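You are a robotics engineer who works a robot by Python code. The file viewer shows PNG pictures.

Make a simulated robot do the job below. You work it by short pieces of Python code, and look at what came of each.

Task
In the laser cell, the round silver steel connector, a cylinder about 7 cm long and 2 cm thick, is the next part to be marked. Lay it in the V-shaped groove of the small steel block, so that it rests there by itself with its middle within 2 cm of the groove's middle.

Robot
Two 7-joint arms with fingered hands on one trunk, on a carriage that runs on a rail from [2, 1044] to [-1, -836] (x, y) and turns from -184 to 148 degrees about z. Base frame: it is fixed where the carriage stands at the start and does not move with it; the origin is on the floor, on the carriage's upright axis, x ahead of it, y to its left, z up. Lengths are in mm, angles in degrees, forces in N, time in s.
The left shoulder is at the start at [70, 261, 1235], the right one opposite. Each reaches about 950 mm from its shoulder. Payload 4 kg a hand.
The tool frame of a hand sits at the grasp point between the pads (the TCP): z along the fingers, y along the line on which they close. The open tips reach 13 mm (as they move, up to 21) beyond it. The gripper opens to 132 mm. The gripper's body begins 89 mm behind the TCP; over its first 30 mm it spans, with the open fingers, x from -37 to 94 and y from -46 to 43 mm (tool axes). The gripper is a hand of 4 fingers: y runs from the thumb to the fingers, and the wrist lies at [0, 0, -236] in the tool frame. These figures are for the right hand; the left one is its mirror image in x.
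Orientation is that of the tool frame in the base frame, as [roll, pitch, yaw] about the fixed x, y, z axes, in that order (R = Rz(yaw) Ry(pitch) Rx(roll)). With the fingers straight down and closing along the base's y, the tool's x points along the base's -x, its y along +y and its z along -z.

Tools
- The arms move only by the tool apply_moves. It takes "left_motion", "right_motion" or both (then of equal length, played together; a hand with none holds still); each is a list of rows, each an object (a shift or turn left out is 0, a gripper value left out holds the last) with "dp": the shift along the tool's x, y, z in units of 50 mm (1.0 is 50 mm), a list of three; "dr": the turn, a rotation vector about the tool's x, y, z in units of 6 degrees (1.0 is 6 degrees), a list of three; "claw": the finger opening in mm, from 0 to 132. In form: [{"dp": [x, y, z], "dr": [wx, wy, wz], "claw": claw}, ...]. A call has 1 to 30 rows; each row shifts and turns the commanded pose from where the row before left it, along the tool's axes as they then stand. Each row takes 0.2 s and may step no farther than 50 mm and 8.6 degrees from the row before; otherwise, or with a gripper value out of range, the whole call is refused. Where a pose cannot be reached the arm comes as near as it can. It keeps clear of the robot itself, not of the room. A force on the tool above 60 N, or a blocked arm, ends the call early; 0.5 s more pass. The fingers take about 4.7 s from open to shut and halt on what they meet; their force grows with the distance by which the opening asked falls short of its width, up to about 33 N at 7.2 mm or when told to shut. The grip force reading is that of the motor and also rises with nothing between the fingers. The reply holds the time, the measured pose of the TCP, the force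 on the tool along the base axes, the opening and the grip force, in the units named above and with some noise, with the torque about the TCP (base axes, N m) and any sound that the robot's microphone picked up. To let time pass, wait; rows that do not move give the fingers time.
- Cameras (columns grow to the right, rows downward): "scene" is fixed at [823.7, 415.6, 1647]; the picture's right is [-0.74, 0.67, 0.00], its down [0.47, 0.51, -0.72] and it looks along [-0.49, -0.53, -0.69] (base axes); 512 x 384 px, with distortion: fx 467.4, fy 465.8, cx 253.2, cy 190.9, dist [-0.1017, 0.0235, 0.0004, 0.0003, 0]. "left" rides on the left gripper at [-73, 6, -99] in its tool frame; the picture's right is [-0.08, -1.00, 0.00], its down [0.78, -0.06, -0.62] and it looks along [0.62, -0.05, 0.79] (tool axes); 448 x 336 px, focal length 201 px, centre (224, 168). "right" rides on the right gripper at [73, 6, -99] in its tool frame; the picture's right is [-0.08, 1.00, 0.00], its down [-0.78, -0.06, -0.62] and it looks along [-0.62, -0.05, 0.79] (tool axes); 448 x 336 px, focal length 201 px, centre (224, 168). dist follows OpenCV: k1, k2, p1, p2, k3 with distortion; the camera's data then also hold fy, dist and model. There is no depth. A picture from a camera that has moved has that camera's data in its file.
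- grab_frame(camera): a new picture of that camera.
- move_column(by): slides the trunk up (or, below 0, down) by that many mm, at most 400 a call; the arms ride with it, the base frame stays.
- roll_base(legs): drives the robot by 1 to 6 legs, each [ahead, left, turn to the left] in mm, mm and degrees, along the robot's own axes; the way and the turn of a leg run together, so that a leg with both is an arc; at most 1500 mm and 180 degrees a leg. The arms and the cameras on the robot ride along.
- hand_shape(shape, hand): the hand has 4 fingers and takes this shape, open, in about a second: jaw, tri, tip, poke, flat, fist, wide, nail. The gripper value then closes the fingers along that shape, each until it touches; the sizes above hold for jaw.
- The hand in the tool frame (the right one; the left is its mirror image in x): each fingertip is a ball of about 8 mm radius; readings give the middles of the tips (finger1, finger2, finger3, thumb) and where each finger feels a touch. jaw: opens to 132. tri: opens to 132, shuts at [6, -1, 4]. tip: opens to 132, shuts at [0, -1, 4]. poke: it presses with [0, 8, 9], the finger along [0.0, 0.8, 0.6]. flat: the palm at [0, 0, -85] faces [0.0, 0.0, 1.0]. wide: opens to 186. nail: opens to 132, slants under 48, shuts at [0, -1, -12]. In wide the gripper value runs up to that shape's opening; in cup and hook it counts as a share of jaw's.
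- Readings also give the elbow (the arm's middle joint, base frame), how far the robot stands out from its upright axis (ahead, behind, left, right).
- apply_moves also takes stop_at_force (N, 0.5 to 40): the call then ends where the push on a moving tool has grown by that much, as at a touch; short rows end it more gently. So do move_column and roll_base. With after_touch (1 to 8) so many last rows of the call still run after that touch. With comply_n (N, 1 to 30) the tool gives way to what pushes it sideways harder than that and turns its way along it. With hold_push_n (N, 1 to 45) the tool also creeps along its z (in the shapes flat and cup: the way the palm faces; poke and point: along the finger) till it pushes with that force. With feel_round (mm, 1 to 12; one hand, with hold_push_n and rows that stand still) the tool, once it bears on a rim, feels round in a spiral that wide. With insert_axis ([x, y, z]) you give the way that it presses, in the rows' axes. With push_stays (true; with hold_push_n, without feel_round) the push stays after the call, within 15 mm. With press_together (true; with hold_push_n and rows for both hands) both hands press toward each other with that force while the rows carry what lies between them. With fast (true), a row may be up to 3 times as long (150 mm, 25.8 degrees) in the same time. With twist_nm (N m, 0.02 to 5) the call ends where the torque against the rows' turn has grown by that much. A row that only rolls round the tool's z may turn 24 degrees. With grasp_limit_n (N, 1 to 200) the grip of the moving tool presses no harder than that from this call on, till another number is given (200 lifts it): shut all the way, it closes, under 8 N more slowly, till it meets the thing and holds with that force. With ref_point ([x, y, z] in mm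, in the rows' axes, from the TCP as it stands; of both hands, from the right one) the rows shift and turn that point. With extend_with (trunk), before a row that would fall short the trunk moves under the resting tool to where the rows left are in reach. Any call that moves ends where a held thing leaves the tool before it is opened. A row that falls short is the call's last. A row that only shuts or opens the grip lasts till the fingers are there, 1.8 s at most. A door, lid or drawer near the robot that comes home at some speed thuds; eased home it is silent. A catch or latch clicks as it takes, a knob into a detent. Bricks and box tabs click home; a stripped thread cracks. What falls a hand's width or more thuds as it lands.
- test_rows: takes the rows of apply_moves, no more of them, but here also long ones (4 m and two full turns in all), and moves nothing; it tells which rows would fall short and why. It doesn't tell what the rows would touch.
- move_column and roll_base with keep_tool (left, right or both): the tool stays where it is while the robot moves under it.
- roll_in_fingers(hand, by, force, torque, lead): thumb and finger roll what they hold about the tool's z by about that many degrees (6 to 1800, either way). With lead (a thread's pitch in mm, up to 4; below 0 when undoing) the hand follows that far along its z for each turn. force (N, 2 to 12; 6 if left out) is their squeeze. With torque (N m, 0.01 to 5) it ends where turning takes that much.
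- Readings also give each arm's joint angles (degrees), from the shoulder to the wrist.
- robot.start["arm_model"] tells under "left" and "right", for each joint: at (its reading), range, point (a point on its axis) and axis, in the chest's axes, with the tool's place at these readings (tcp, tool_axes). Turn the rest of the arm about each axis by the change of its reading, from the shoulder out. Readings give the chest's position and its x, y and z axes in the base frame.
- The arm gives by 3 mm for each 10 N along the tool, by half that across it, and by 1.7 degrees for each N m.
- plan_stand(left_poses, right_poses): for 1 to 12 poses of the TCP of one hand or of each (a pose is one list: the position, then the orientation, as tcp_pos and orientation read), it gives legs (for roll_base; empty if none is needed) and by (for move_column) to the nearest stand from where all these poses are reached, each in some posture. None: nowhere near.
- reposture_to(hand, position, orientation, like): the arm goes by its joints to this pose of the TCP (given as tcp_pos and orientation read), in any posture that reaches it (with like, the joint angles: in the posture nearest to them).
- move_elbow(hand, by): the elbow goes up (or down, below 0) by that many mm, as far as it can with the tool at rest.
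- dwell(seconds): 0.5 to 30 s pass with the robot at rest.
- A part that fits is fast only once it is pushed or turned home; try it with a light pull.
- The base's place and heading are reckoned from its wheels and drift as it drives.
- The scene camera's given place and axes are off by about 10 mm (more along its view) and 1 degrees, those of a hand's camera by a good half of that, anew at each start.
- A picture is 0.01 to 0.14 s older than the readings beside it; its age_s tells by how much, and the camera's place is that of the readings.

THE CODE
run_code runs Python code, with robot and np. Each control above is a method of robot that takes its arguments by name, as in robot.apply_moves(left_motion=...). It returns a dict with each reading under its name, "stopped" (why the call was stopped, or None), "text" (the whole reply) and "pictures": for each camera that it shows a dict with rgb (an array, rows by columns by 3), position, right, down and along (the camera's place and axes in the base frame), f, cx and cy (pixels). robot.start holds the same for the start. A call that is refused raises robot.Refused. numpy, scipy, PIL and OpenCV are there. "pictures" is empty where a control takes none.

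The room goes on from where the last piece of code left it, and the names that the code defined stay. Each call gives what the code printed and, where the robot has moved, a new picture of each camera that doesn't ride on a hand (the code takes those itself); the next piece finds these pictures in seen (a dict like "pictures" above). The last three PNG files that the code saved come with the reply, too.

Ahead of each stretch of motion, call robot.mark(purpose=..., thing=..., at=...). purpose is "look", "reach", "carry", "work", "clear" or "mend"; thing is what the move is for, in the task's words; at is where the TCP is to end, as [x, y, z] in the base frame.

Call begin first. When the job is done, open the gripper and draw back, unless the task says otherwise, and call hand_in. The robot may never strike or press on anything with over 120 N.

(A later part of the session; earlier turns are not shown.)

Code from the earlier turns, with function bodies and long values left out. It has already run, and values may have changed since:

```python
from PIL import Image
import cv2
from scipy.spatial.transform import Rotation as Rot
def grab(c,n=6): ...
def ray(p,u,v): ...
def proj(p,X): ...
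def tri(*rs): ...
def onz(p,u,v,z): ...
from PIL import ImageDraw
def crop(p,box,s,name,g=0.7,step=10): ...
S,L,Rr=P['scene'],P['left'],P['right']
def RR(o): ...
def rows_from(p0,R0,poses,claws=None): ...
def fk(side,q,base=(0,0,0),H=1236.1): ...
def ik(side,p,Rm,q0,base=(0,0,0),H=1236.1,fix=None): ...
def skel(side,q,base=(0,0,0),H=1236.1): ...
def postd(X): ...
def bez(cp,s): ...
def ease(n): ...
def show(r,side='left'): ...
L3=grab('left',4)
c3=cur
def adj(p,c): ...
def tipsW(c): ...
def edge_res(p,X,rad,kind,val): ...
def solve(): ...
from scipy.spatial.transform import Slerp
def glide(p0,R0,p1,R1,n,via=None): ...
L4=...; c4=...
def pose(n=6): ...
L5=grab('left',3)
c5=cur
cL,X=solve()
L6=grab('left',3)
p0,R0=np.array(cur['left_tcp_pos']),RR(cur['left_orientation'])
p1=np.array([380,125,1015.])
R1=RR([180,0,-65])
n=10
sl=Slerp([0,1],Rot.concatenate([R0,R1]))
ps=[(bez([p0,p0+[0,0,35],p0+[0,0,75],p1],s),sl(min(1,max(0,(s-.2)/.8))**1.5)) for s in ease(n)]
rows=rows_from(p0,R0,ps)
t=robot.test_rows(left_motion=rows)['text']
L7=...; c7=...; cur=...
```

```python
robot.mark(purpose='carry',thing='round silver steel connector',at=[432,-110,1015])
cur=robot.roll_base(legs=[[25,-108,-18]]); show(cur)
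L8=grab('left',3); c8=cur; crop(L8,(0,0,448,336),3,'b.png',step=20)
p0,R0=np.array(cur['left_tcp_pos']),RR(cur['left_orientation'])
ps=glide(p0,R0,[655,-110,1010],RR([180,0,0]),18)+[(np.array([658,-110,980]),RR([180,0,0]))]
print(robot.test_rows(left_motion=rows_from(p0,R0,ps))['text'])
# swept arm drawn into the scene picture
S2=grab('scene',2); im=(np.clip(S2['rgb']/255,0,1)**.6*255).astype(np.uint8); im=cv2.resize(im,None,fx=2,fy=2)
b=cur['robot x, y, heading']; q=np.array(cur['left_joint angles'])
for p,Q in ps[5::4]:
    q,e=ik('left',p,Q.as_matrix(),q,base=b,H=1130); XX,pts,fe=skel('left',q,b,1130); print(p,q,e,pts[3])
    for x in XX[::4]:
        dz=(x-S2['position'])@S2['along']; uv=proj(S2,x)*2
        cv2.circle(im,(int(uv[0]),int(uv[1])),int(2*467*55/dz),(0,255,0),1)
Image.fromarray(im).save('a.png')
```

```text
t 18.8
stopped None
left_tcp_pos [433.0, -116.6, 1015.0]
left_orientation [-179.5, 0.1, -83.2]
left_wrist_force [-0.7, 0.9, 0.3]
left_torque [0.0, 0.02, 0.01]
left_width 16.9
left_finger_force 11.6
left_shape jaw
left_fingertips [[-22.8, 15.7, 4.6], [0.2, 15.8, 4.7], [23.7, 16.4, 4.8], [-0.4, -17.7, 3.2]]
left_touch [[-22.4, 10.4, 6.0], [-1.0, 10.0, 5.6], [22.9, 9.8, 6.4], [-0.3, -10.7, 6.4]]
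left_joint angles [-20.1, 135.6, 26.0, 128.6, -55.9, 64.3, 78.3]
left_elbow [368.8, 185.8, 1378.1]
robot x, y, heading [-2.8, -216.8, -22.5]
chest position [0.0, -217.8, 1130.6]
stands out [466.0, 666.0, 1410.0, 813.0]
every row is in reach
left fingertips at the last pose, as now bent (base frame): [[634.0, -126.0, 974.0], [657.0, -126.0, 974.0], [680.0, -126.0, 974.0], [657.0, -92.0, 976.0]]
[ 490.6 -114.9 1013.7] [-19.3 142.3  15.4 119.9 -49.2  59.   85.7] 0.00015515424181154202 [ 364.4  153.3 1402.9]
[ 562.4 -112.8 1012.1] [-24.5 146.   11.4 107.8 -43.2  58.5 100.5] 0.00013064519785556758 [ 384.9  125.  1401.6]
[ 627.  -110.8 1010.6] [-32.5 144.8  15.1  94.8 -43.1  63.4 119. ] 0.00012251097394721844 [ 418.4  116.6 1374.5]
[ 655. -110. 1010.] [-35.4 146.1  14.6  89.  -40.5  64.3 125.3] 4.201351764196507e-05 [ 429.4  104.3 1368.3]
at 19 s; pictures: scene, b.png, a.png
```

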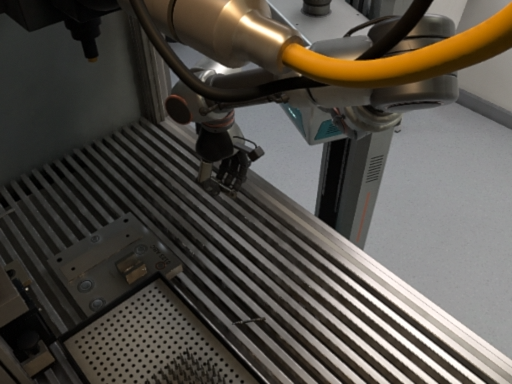

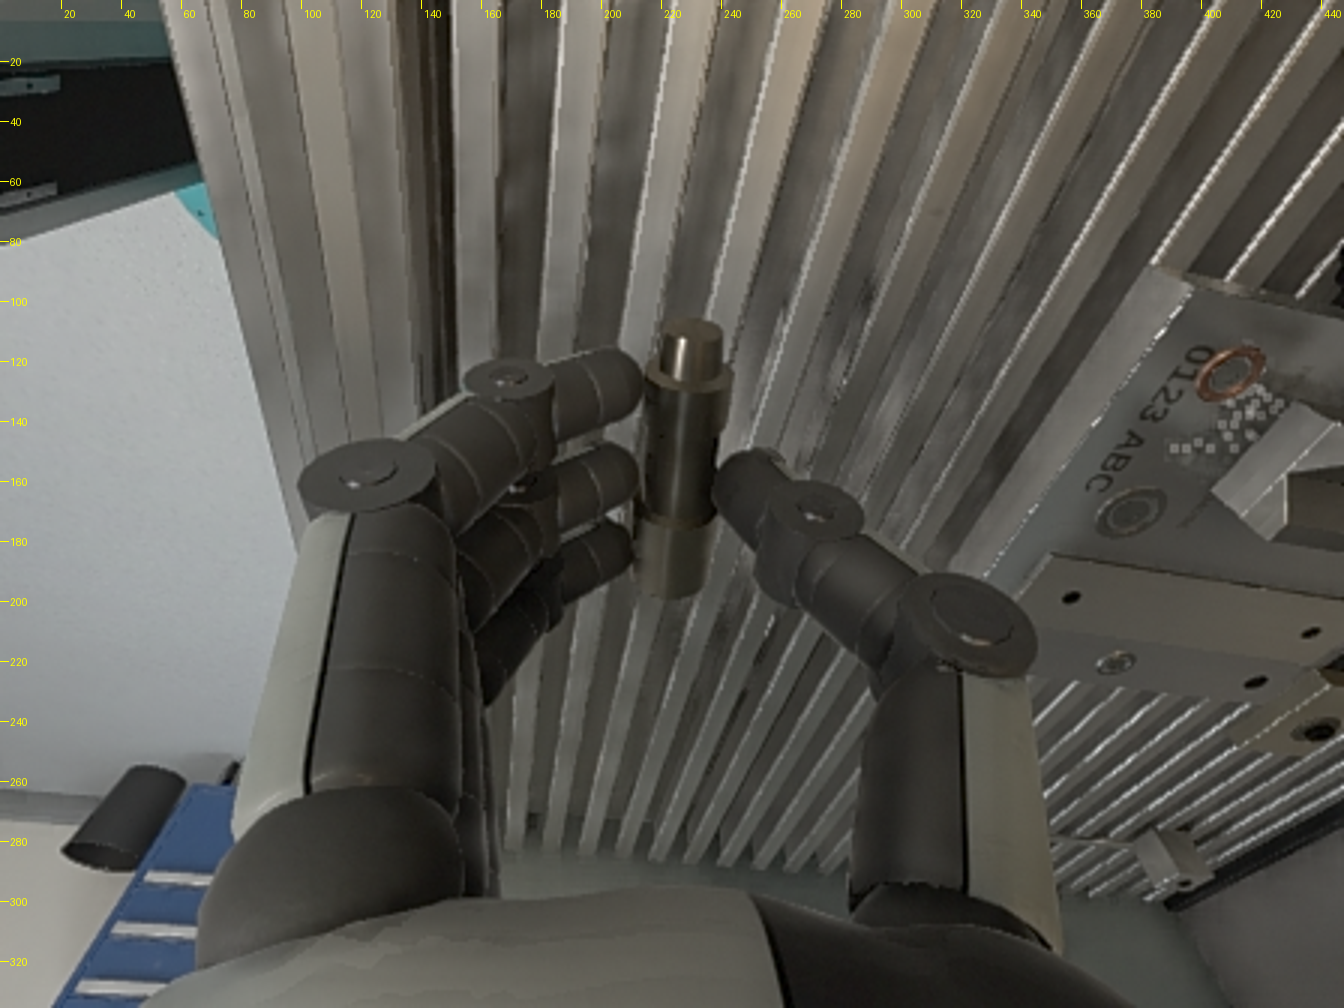

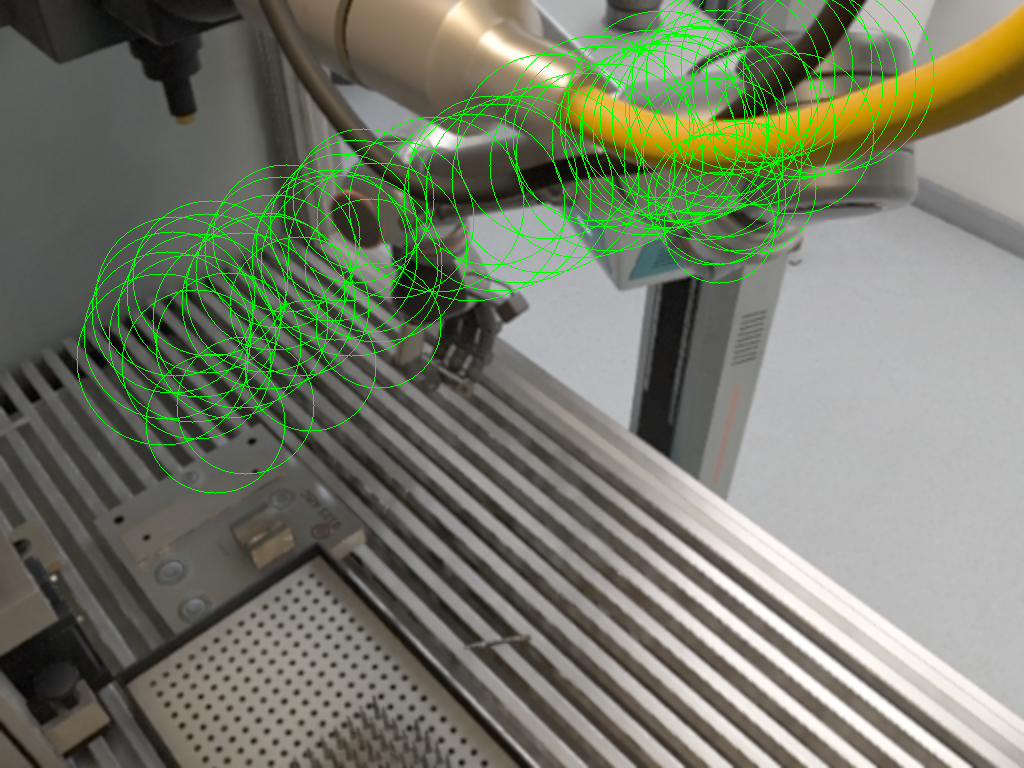

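```python
Rp=RR([180,0,0])
ps=glide(p0,R0,[555,-111,1008],Rp,16)
robot.mark(purpose='carry',thing='round silver steel connector',at=[657,-110,985])
cur=robot.apply_moves(left_motion=rows_from(p0,R0,ps)); show(cur)
L9=grab('left',5); c9=cur; crop(L9,(0,0,448,336),3,'b.png',step=20); crop(L9,(170,165,270,255),11,'a.png',step=5)
```

```text
t 22.2
stopped None
left_tcp_pos [554.4, -109.0, 1006.5]
left_orientation [180.0, 0.1, 0.1]
left_wrist_force [0.7, 0.3, -0.3]
left_torque [-0.02, 0.01, 0.02]
left_width 16.9
left_finger_force 12.2
left_shape jaw
left_fingertips [[-22.8, 15.7, 4.6], [0.2, 15.8, 4.7], [23.7, 16.4, 4.8], [-0.4, -17.7, 3.2]]
left_touch [[-23.2, 10.8, 6.1], [0.8, 9.0, 5.7], [22.7, 10.1, 6.1], [0.1, -11.3, 5.7]]
left_joint angles [-29.2, 137.1, 22.6, 108.4, -53.8, 65.8, 144.3]
left_elbow [407.8, 165.4, 1360.1]
left joints allow a turn about the tool's z of [330.0, -30.0]
robot x, y, heading [-2.8, -216.9, -22.5]
chest position [-0.2, -217.8, 1130.2]
stands out [562.0, 666.0, 1410.0, 813.0]
at 22 s; pictures: scene, b.png, a.png
```

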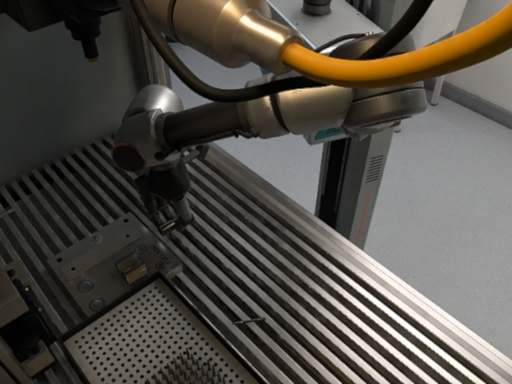

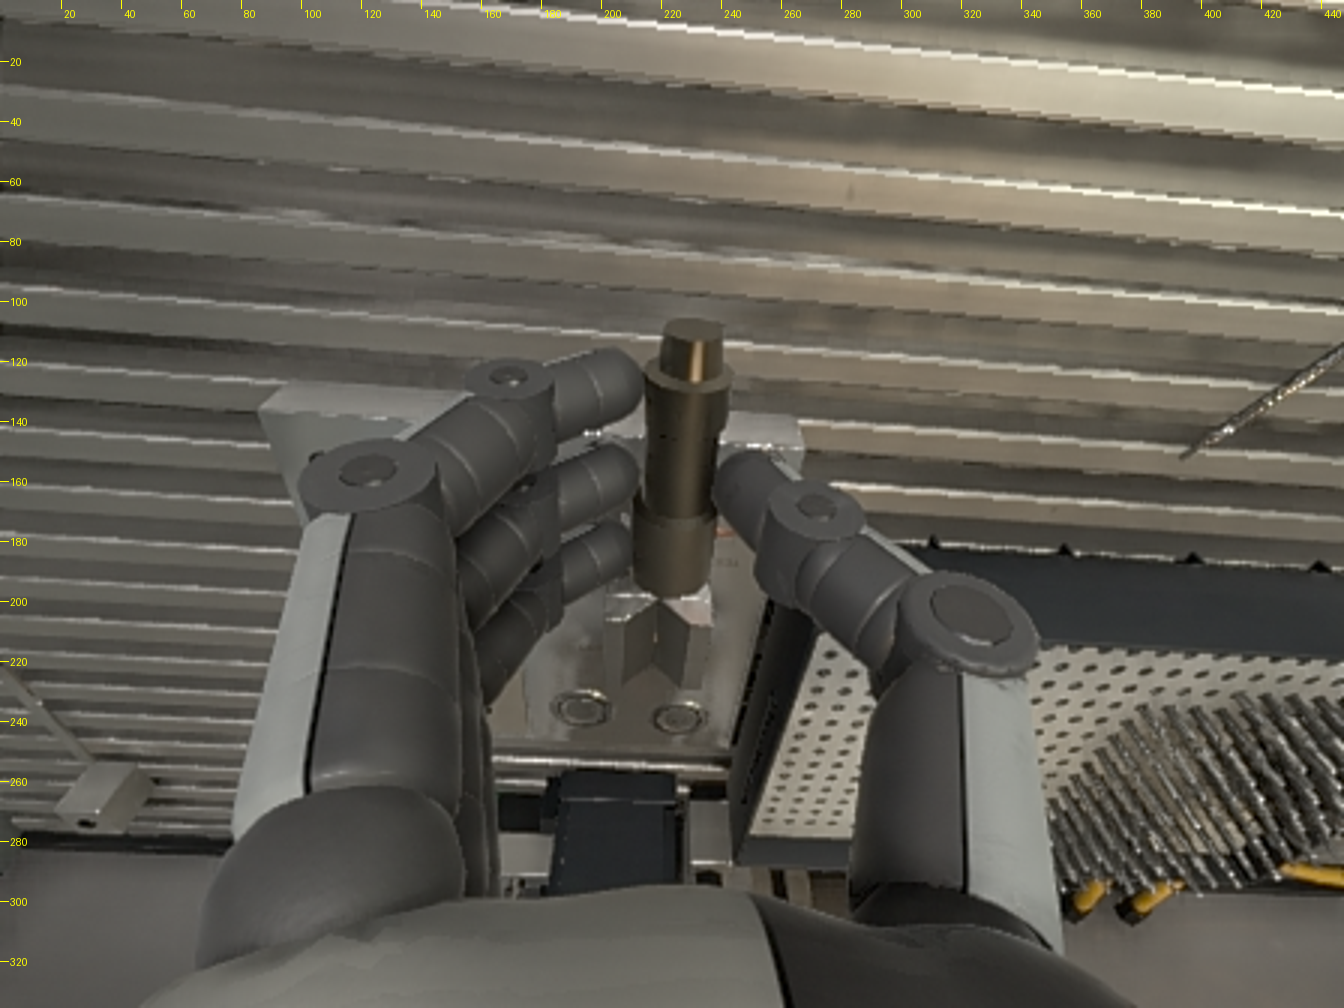

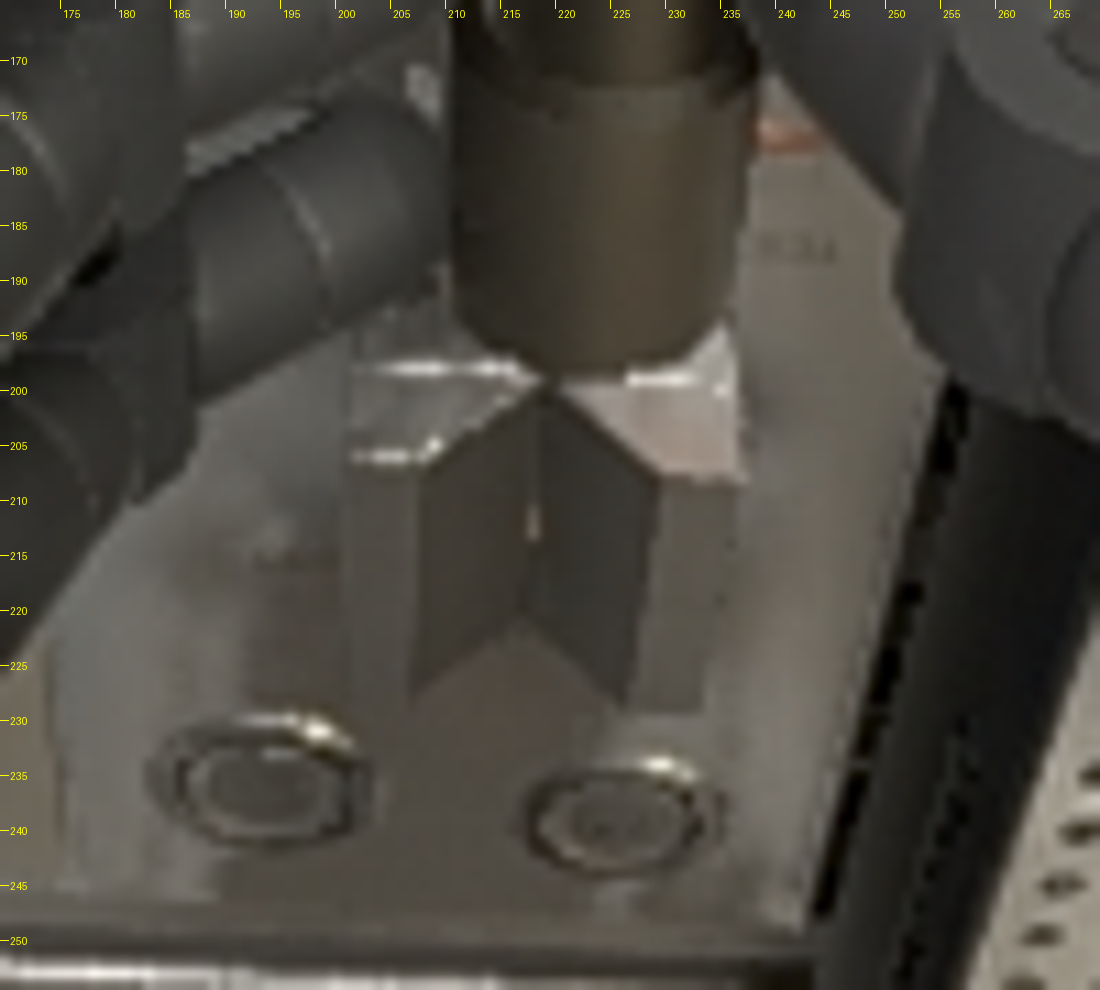

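```python
crop(L8,(385,120,448,195),14,'a.png',step=5)
A8,A9=adj(L8,cL),adj(L9,cL);A4=adj(L4,cL)
print('top -y near',tri(ray(A8,423,179.5),ray(A9,201.3,206.2)),tri(ray(A4,398,316),ray(A9,201.3,206.2)))
print('V -y near',tri(ray(A8,428.3,175),ray(A9,208,206.6)))
print('V bottom near',tri(ray(A8,428.3,158),ray(A9,218.8,199.3)),tri(ray(A4,399,303),ray(A9,218.8,199.3)))
print('top +y near',tri(ray(A4,413,307),ray(A9,237,208.3)))
for z in (968,971):
    print(z,[onz(A9,*uv,z) for uv in [(201.3,206.2),(208,206.6),(229.7,207.8),(237,208.3),(207,228.3),(226.6,229.3),(233.4,229.6)]])
    print('  bottom',onz(A9,218.8,199.3,z-12),onz(A9,217,220.7,z-12))
# connector in the tool frame
p5,R5=np.array(c5['left_tcp_pos']),RR(c5['left_orientation'])
p9,R9=np.array(c9['left_tcp_pos']),RR(c9['left_orientation'])
for n,uv in [('tip',(230.2,109.2)),('ring',(228.9,123.8)),('step',(224.7,167)),('end',(222.8,189))]:
    print(n,R5.inv().apply(X[n]-p5),R9.inv().apply(onz(A9,*uv,p9[2]-8)-p9))
print('slot dir',onz(A9,60,32,920),onz(A9,400,66.5,920))
```

```text
top -y near (array([ 636.2, -127.1,  971.6]), [0.8, 0.8]) (array([ 638.4, -127.2,  970. ]), [1.1, 1.1])
V -y near (array([ 634.1, -119.9,  973.4]), [0.8, 0.8])
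V bottom near (array([ 636.4, -108.7,  960. ]), [0.7, 0.7]) (array([ 637.1, -108.8,  959.1]), [0.4, 0.4])
top +y near (array([637.3, -88.9, 970.6]), [0.3, 0.3])
968 [array([ 639.2, -127.7,  968. ]), array([ 639.3, -120.4,  968. ]), array([639.6, -96.7, 968. ]), array([639.8, -88.6, 968. ]), array([ 678.5, -120.6,  968. ]), array([678.9, -96.8, 968. ]), array([678.9, -88.5, 968. ])]
  bottom [ 639.8 -108.8  956. ] [ 678.8 -108.8  956. ]
971 [array([ 635.7, -127.4,  971. ]), array([ 635.8, -120.3,  971. ]), array([636.1, -97. , 971. ]), array([636.3, -89.1, 971. ]), array([ 674.3, -120.5,  971. ]), array([674.6, -97.2, 971. ]), array([674.6, -89.1, 971. ])]
  bottom [ 636.6 -108.9  959. ] [ 674.9 -109.   959. ]
tip [-36.4  -1.2   7.7] [-37.9  -0.8   8.1]
ring [-26.7  -1.3   8.7] [-28.5  -0.7   8. ]
step [ 7.3 -1.2  8.3] [ 5.7 -0.7  8. ]
end [32.8 -0.4 10.3] [28.  -0.9  8. ]
slot dir [ 493.6 -245.6  920. ] [497.7  42.4 920. ]
at 22 s; pictures: a.png
```

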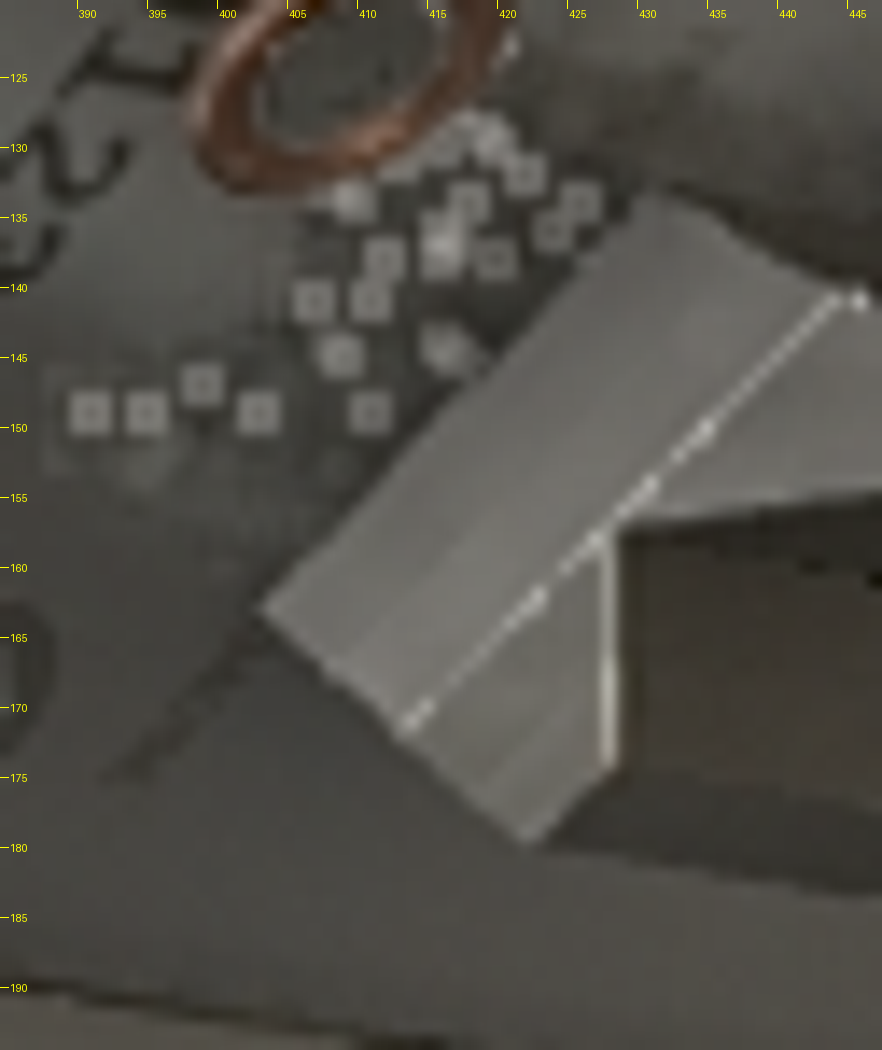

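```python
for Lx,cx in [(L3,c3),(L4,c4),(L5,c5),(L7,c7),(L8,c8),(L9,c9)]:
    print(RR(cx['left_orientation']).inv().apply(Lx['position']-np.array(cx['left_tcp_pos'])))
Rp=RR([180,0,-0.3]); ph=np.array([657.3,-109.6,992])
ps=glide(p9,R9,ph,Rp,10,via=[[650,-109.6,1008]])
rows=rows_from(p9,R9,ps); t=robot.test_rows(left_motion=rows)['text']; print(t)
if t.startswith('every'):
    robot.mark(purpose='carry',thing='round silver steel connector',at=[657.3,-109.6,984])
    cur=robot.apply_moves(left_motion=rows); show(cur)
    L10=grab('left',5); c10=cur; A10=adj(L10,cL)
    box=(165,90,290,215); crop(L10,box,8,'a.png',step=5)
    im=Image.open('a.png'); d=ImageDraw.Draw(im)
    for x in (636,674.6):
        for y in (-127.6,-120.4,-97.1,-89.1):
            uv=proj(A10,[x,y,971]); print(x,y,uv); u,v=(uv-box[:2]+.5)*8; d.ellipse([u-3,v-3,u+3,v+3],outline='red')
    im.save('a.png')
```

```text
[ -72.5    5.6 -100. ]
[ -72.6    6.6 -100. ]
[ -73.7    5.2 -100.1]
[ -73.2    7.7 -100.9]
[-75.8   6.7 -99. ]
[ -75.3    6.3 -100.6]
every row is in reach
left fingertips at the last pose, as now bent (base frame): [[634.0, -127.0, 988.0], [657.0, -127.0, 988.0], [680.0, -127.0, 988.0], [658.0, -93.0, 990.0]]
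t 24.3
stopped None
left_tcp_pos [658.5, -111.5, 992.8]
left_orientation [179.9, -0.2, -0.5]
left_wrist_force [-0.5, -0.1, -0.3]
left_torque [-0.01, 0.01, 0.0]
left_width 17.4
left_finger_force 11.7
left_shape jaw
left_fingertips [[-22.8, 15.7, 4.6], [0.2, 15.8, 4.7], [23.7, 16.4, 4.8], [-0.1, -18.1, 4.0]]
left_touch [[-23.1, 9.7, 6.3], [-0.3, 11.0, 6.5], [22.9, 9.7, 5.9], [-0.2, -10.4, 6.1]]
left_joint angles [-42.4, 138.8, 28.1, 87.9, -52.8, 69.8, 132.4]
left_elbow [450.1, 132.2, 1323.1]
left joints allow a turn about the tool's z of [310.0, -40.0]
robot x, y, heading [-2.8, -216.9, -22.5]
chest position [-0.4, -218.1, 1129.5]
stands out [641.0, 666.0, 1410.0, 813.0]
636 -127.6 [201.1 120.7]
636 -120.4 [211.6 121.3]
636 -97.1 [245.3 123.2]
636 -89.1 [256.8 123.8]
674.6 -127.6 [201.5 165.3]
674.6 -120.4 [210.5 165.7]
674.6 -97.1 [239.2 167.1]
674.6 -89.1 [249.1 167.6]
at 24 s; pictures: scene, a.png
```

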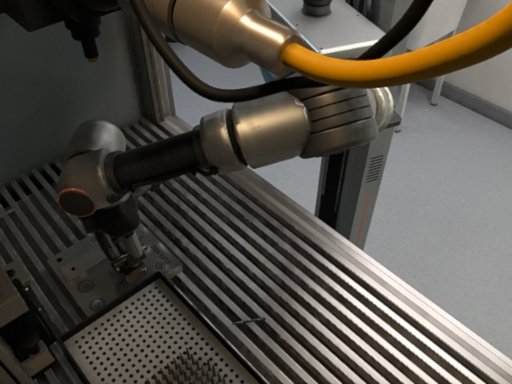

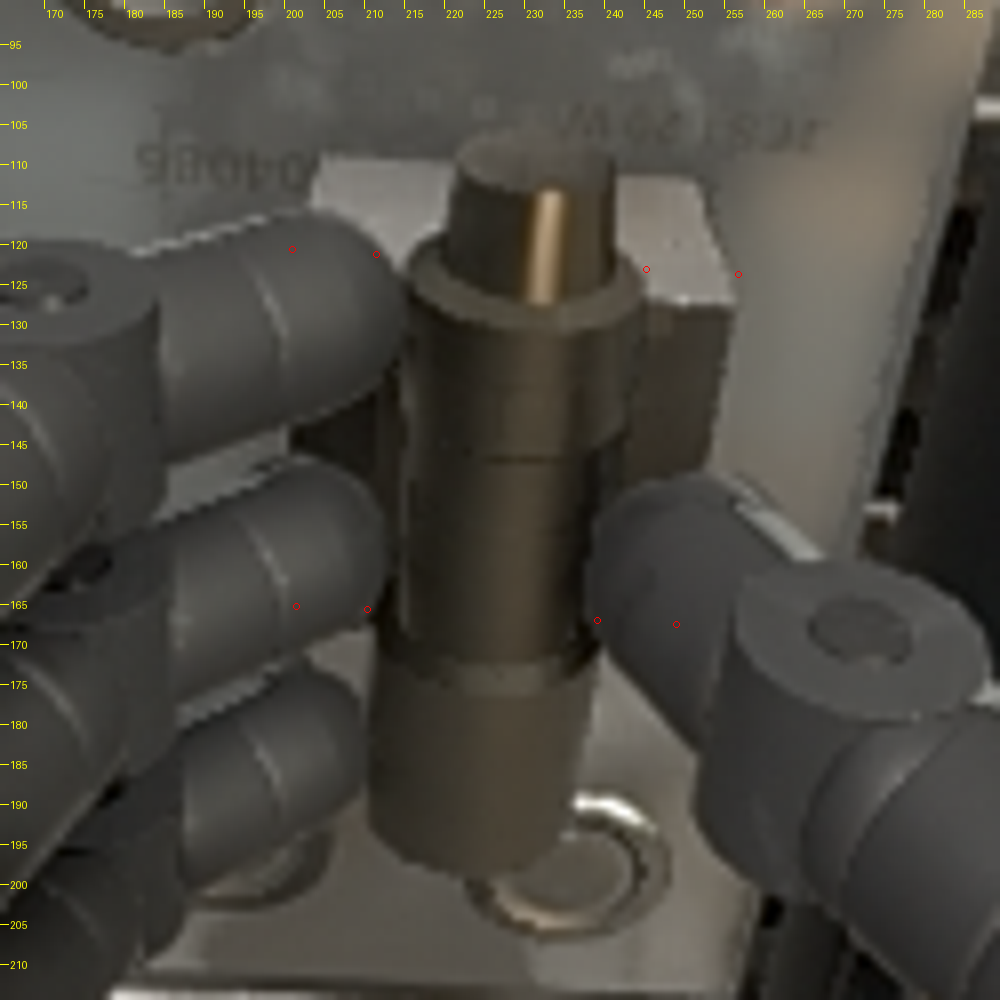

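```python
p10,R10=np.array(c10['left_tcp_pos']),RR(c10['left_orientation'])
print(R10.inv().apply(L10['position']-p10))
print('corner',tri(ray(A10,256.5,127.6),ray(A9,237,208.3)),onz(A10,256.5,127.6,970.5),onz(A10,253,148,970.5),onz(A10,200.5,146,970.5))
print('foot',onz(A10,204.5,109,943),onz(A10,251.5,112,943))
zc=L10['position'][2]-100-8.3
for n,uv in [('tip',(231,109.5)),('ring',(229.7,124)),('step',(225.2,167.3)),('end',(223,190))]: print(n,onz(A10,*uv,zc))
```

```text
[-74.    5.  -99.6]
corner (array([640.7, -88.2, 967.3]), [0.2, 0.2]) [639.1 -88.7 970.5] [656.1 -88.6 970.5] [ 656.7 -128.3  970.5]
foot [ 638.9 -127.3  943. ] [639.1 -89.2 943. ]
tip [ 621.7 -108.6  983.8]
ring [ 631.1 -108.6  983.8]
step [ 665.5 -109.2  983.8]
end [ 688.6 -109.4  983.8]
at 24 s; pictures: none, as the robot has not moved
```

```python
dz=[2,4.2,6,7.3,8.3,9.2,10,10.8,11.6,12.4,13.2,14]
ps=[(p10+[2.5*min(1,z/6),0.6*min(1,z/6),-z],R10) for z in dz]
robot.mark(purpose='carry',thing='round silver steel connector',at=[661,-110.5,983])
cur=robot.apply_moves(left_motion=rows_from(p10,R10,ps),stop_at_force=2.5); show(cur)
L11=grab('left',4); c11=cur; crop(L11,box,8,'a.png',step=5)
S3=grab('scene',4); crop(S3,(90,225,190,305),10,'b.png')
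```

```text
t 26.2
stopped stopped in row 7 (left hand): the force on the tool changed by as much as was asked; the commanded pose now lies on the row's line, as far along as the tool got
left_tcp_pos [659.6, -110.3, 986.1]
left_orientation [179.9, -0.3, -0.5]
left_wrist_force [0.0, 0.4, 0.0]
left_torque [0.03, -0.01, -0.01]
left_width 17.4
left_finger_force 12.2
left_shape jaw
left_fingertips [[-22.8, 15.7, 4.6], [0.2, 15.8, 4.7], [23.7, 16.4, 4.8], [-0.1, -18.1, 4.0]]
left_touch [[-22.5, 9.6, 5.1], [0.3, 9.9, 6.4], [22.8, 9.8, 6.4], [-0.6, -12.2, 6.0]]
left_joint angles [-43.1, 138.9, 27.9, 87.7, -53.0, 68.9, 132.2]
left_elbow [455.7, 131.1, 1322.6]
left joints allow a turn about the tool's z of [310.0, -40.0]
robot x, y, heading [-2.8, -216.9, -22.5]
chest position [-0.6, -218.1, 1129.5]
stands out [643.0, 666.0, 1410.0, 813.0]
* stopped in row 7 (left hand) the force on the tool changed by as much as was asked; the commanded pose now lies on the row's line, as far along as the tool got
at 26 s; pictures: scene, a.png, b.png
```

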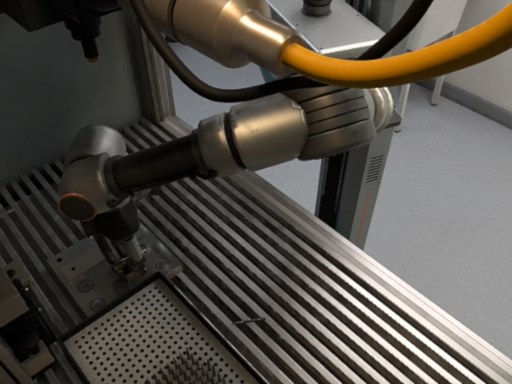

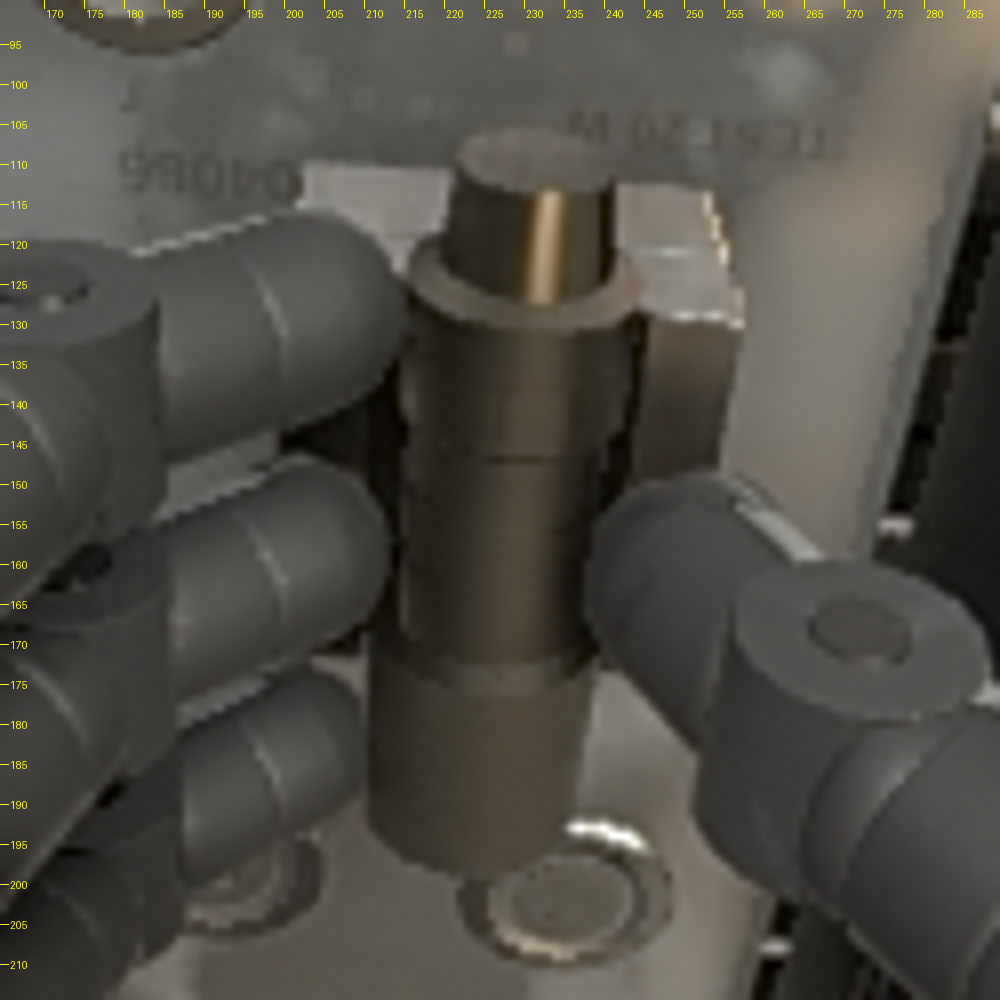

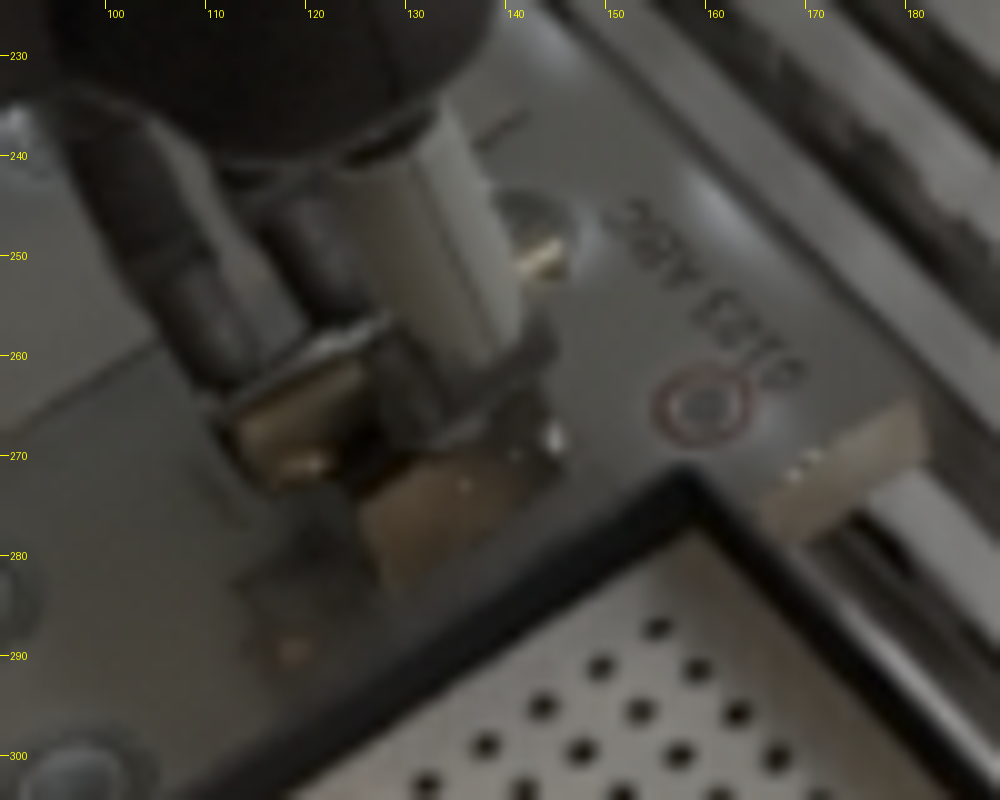

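```python
robot.mark(purpose='clear',thing='round silver steel connector',at=[660,-110.5,985])
cur=robot.apply_moves(left_motion=[{'dp':[0,0,0.9/50]},{'claw':21},{'claw':24},{'claw':28},{'claw':34}]); show(cur)
L12=grab('left',4); c12=cur; crop(L12,box,8,'a.png',step=5)
```

```text
t 28.1
stopped None
left_tcp_pos [660.8, -109.6, 984.7]
left_orientation [179.9, -0.3, -0.5]
left_wrist_force [-0.2, -0.7, -0.4]
left_mean force [0.15, 0.1, 0.7]
left_torque [0.0, -0.02, 0.0]
left_width 32.4
left_finger_force 0.1
left_shape jaw
left_fingertips [[-22.8, 24.6, 5.0], [0.3, 23.8, 5.4], [23.4, 25.6, 6.0], [-0.5, -25.6, 3.9]]
left_joint angles [-43.2, 138.8, 27.8, 87.7, -53.0, 68.9, 132.1]
left_elbow [455.7, 131.1, 1322.6]
left joints allow a turn about the tool's z of [310.0, -40.0]
robot x, y, heading [-2.8, -216.9, -22.5]
chest position [-0.6, -218.1, 1129.5]
stands out [643.0, 666.0, 1410.0, 813.0]
at 28 s; pictures: scene, a.png
```

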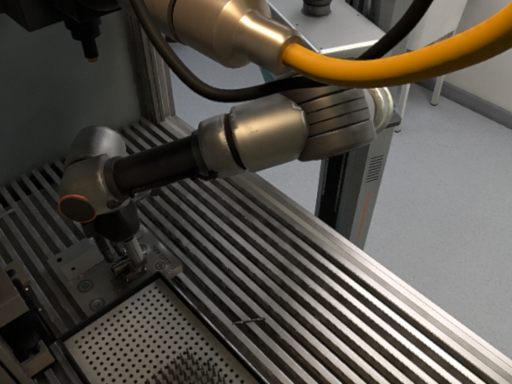

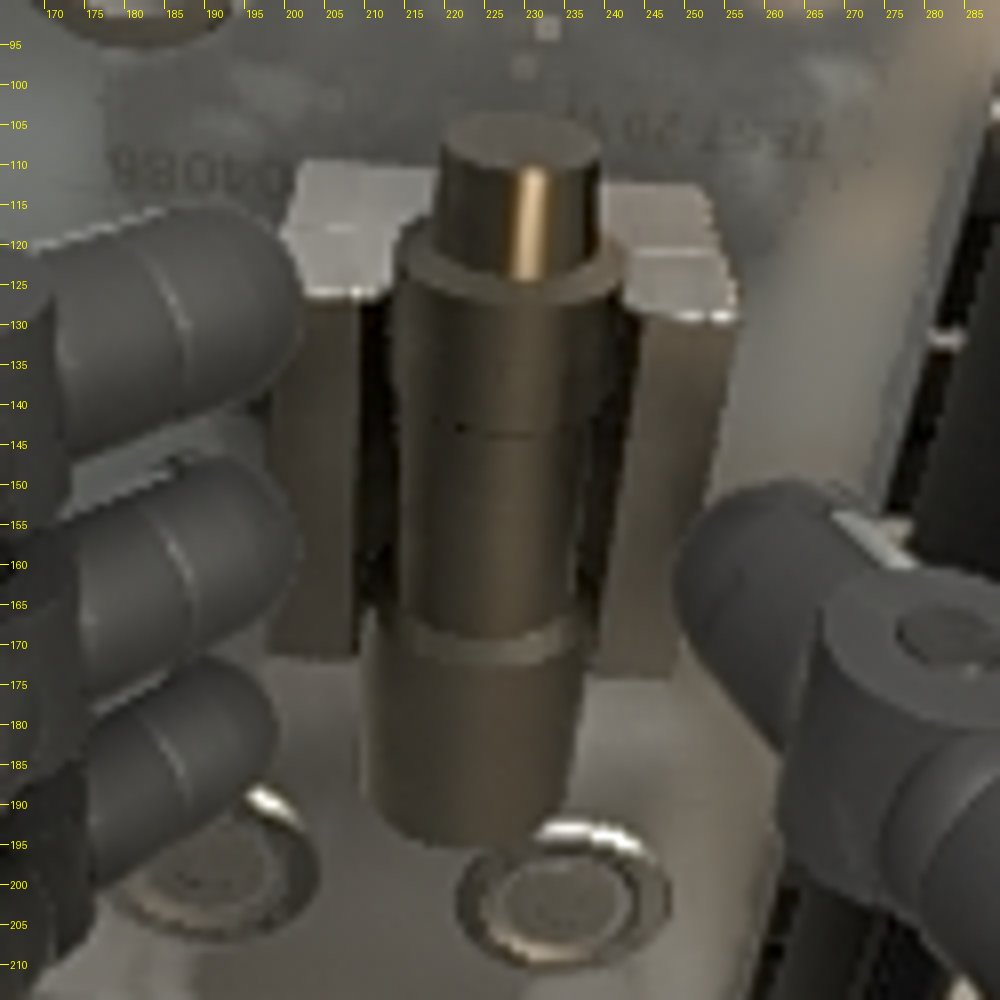

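```python
p0,R0=np.array(cur['left_tcp_pos']),RR(cur['left_orientation'])
p1=np.array([515,-110,1025.])
ps=glide(p0,R0,p1,R0,13,via=[p0+[0,0,28],p0+[-15,0,42]])
rows=rows_from(p0,R0,ps,[None]*4+[85]*9); t=robot.test_rows(left_motion=rows)['text']; print(t)
if t.startswith('every'):
    robot.mark(purpose='clear',thing='round silver steel connector',at=p1.tolist())
    cur=robot.apply_moves(left_motion=rows); show(cur)
    L13=grab('left',5); crop(L13,(175,180,265,255),12,'a.png',step=5)
    S4=grab('scene',5); crop(S4,(90,225,190,305),12,'b.png')
    Image.fromarray(np.hstack([(np.clip(s['rgb']/255,0,1)**.6*255).astype(np.uint8) for s in (S,S4)])).resize((2048,768)).save('c.png')
```

```text
every row is in reach
left fingertips at the last pose, as now bent (base frame): [[491.0, -135.0, 1021.0], [514.0, -135.0, 1021.0], [537.0, -137.0, 1020.0], [515.0, -85.0, 1022.0]]
t 31.1
stopped None
left_tcp_pos [513.7, -111.0, 1025.9]
left_orientation [-180.0, -0.2, -0.4]
left_wrist_force [0.2, -0.1, -1.1]
left_torque [0.01, -0.02, 0.0]
left_width 84.5
left_finger_force 0.0
left_shape jaw
left_fingertips [[-23.3, 50.0, 5.5], [0.1, 51.1, 4.9], [23.4, 50.1, 5.1], [0.3, -50.8, 3.9]]
left_joint angles [-25.1, 134.4, 26.0, 114.5, -55.3, 69.2, 149.8]
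left_elbow [390.7, 181.1, 1360.0]
left joints allow a turn about the tool's z of [330.0, -30.0]
robot x, y, heading [-2.8, -216.9, -22.5]
chest position [-0.6, -218.2, 1129.0]
stands out [529.0, 666.0, 1410.0, 813.0]
at 31 s; pictures: scene, a.png, b.png
```

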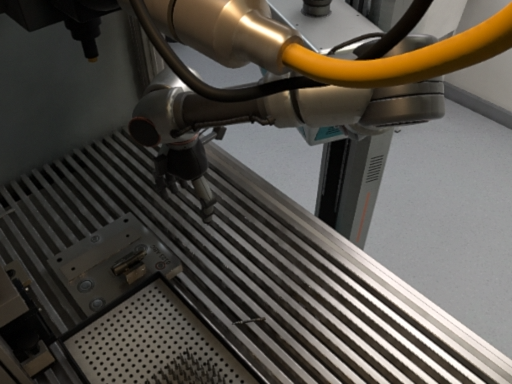

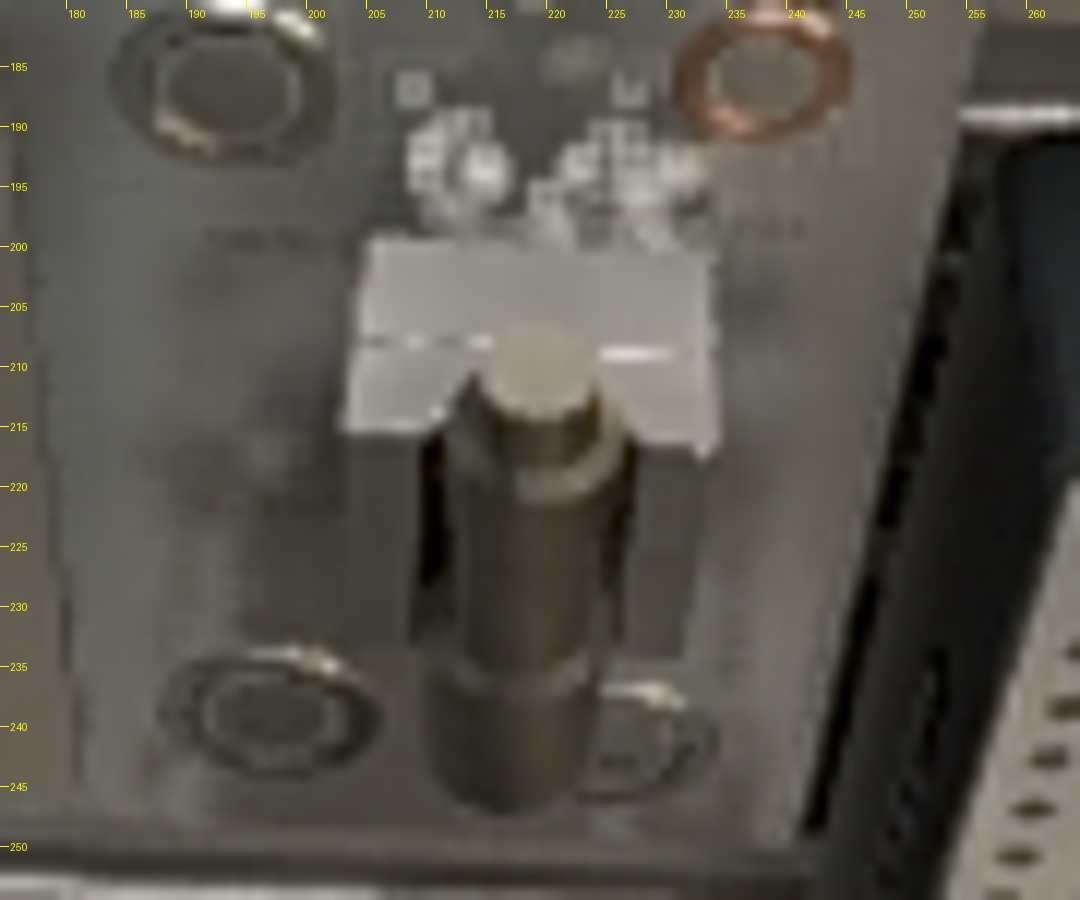

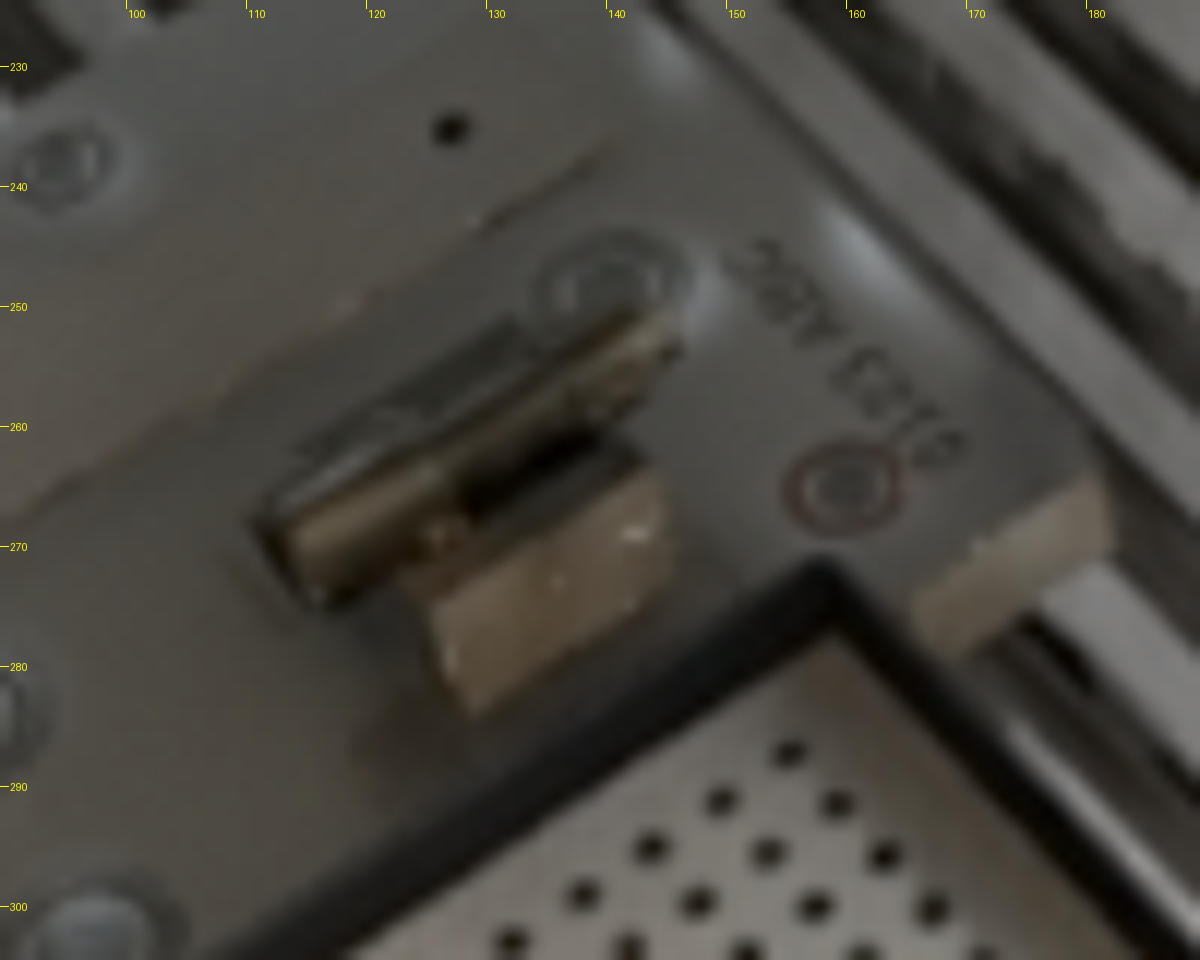

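```python
blk=np.mean([onz(S4,*uv,978) for uv in [(131.8,250.8),(114.3,262),(144.3,263.3),(125,275)]],0)
a,b=onz(S4,144.3,251.5,979),onz(S4,113.3,271.3,982)
print(blk,(a+b)/2,np.linalg.norm(a-b),np.linalg.norm((a+b)/2-blk))
```

```text
[ 645.8 -111.   978. ] [ 644.4 -111.6  980.5] 66.75417589933983 2.898814412824619
at 31 s; pictures: none, as the robot has not moved
```

Request:
hand_in()

```text
Handed in.
```

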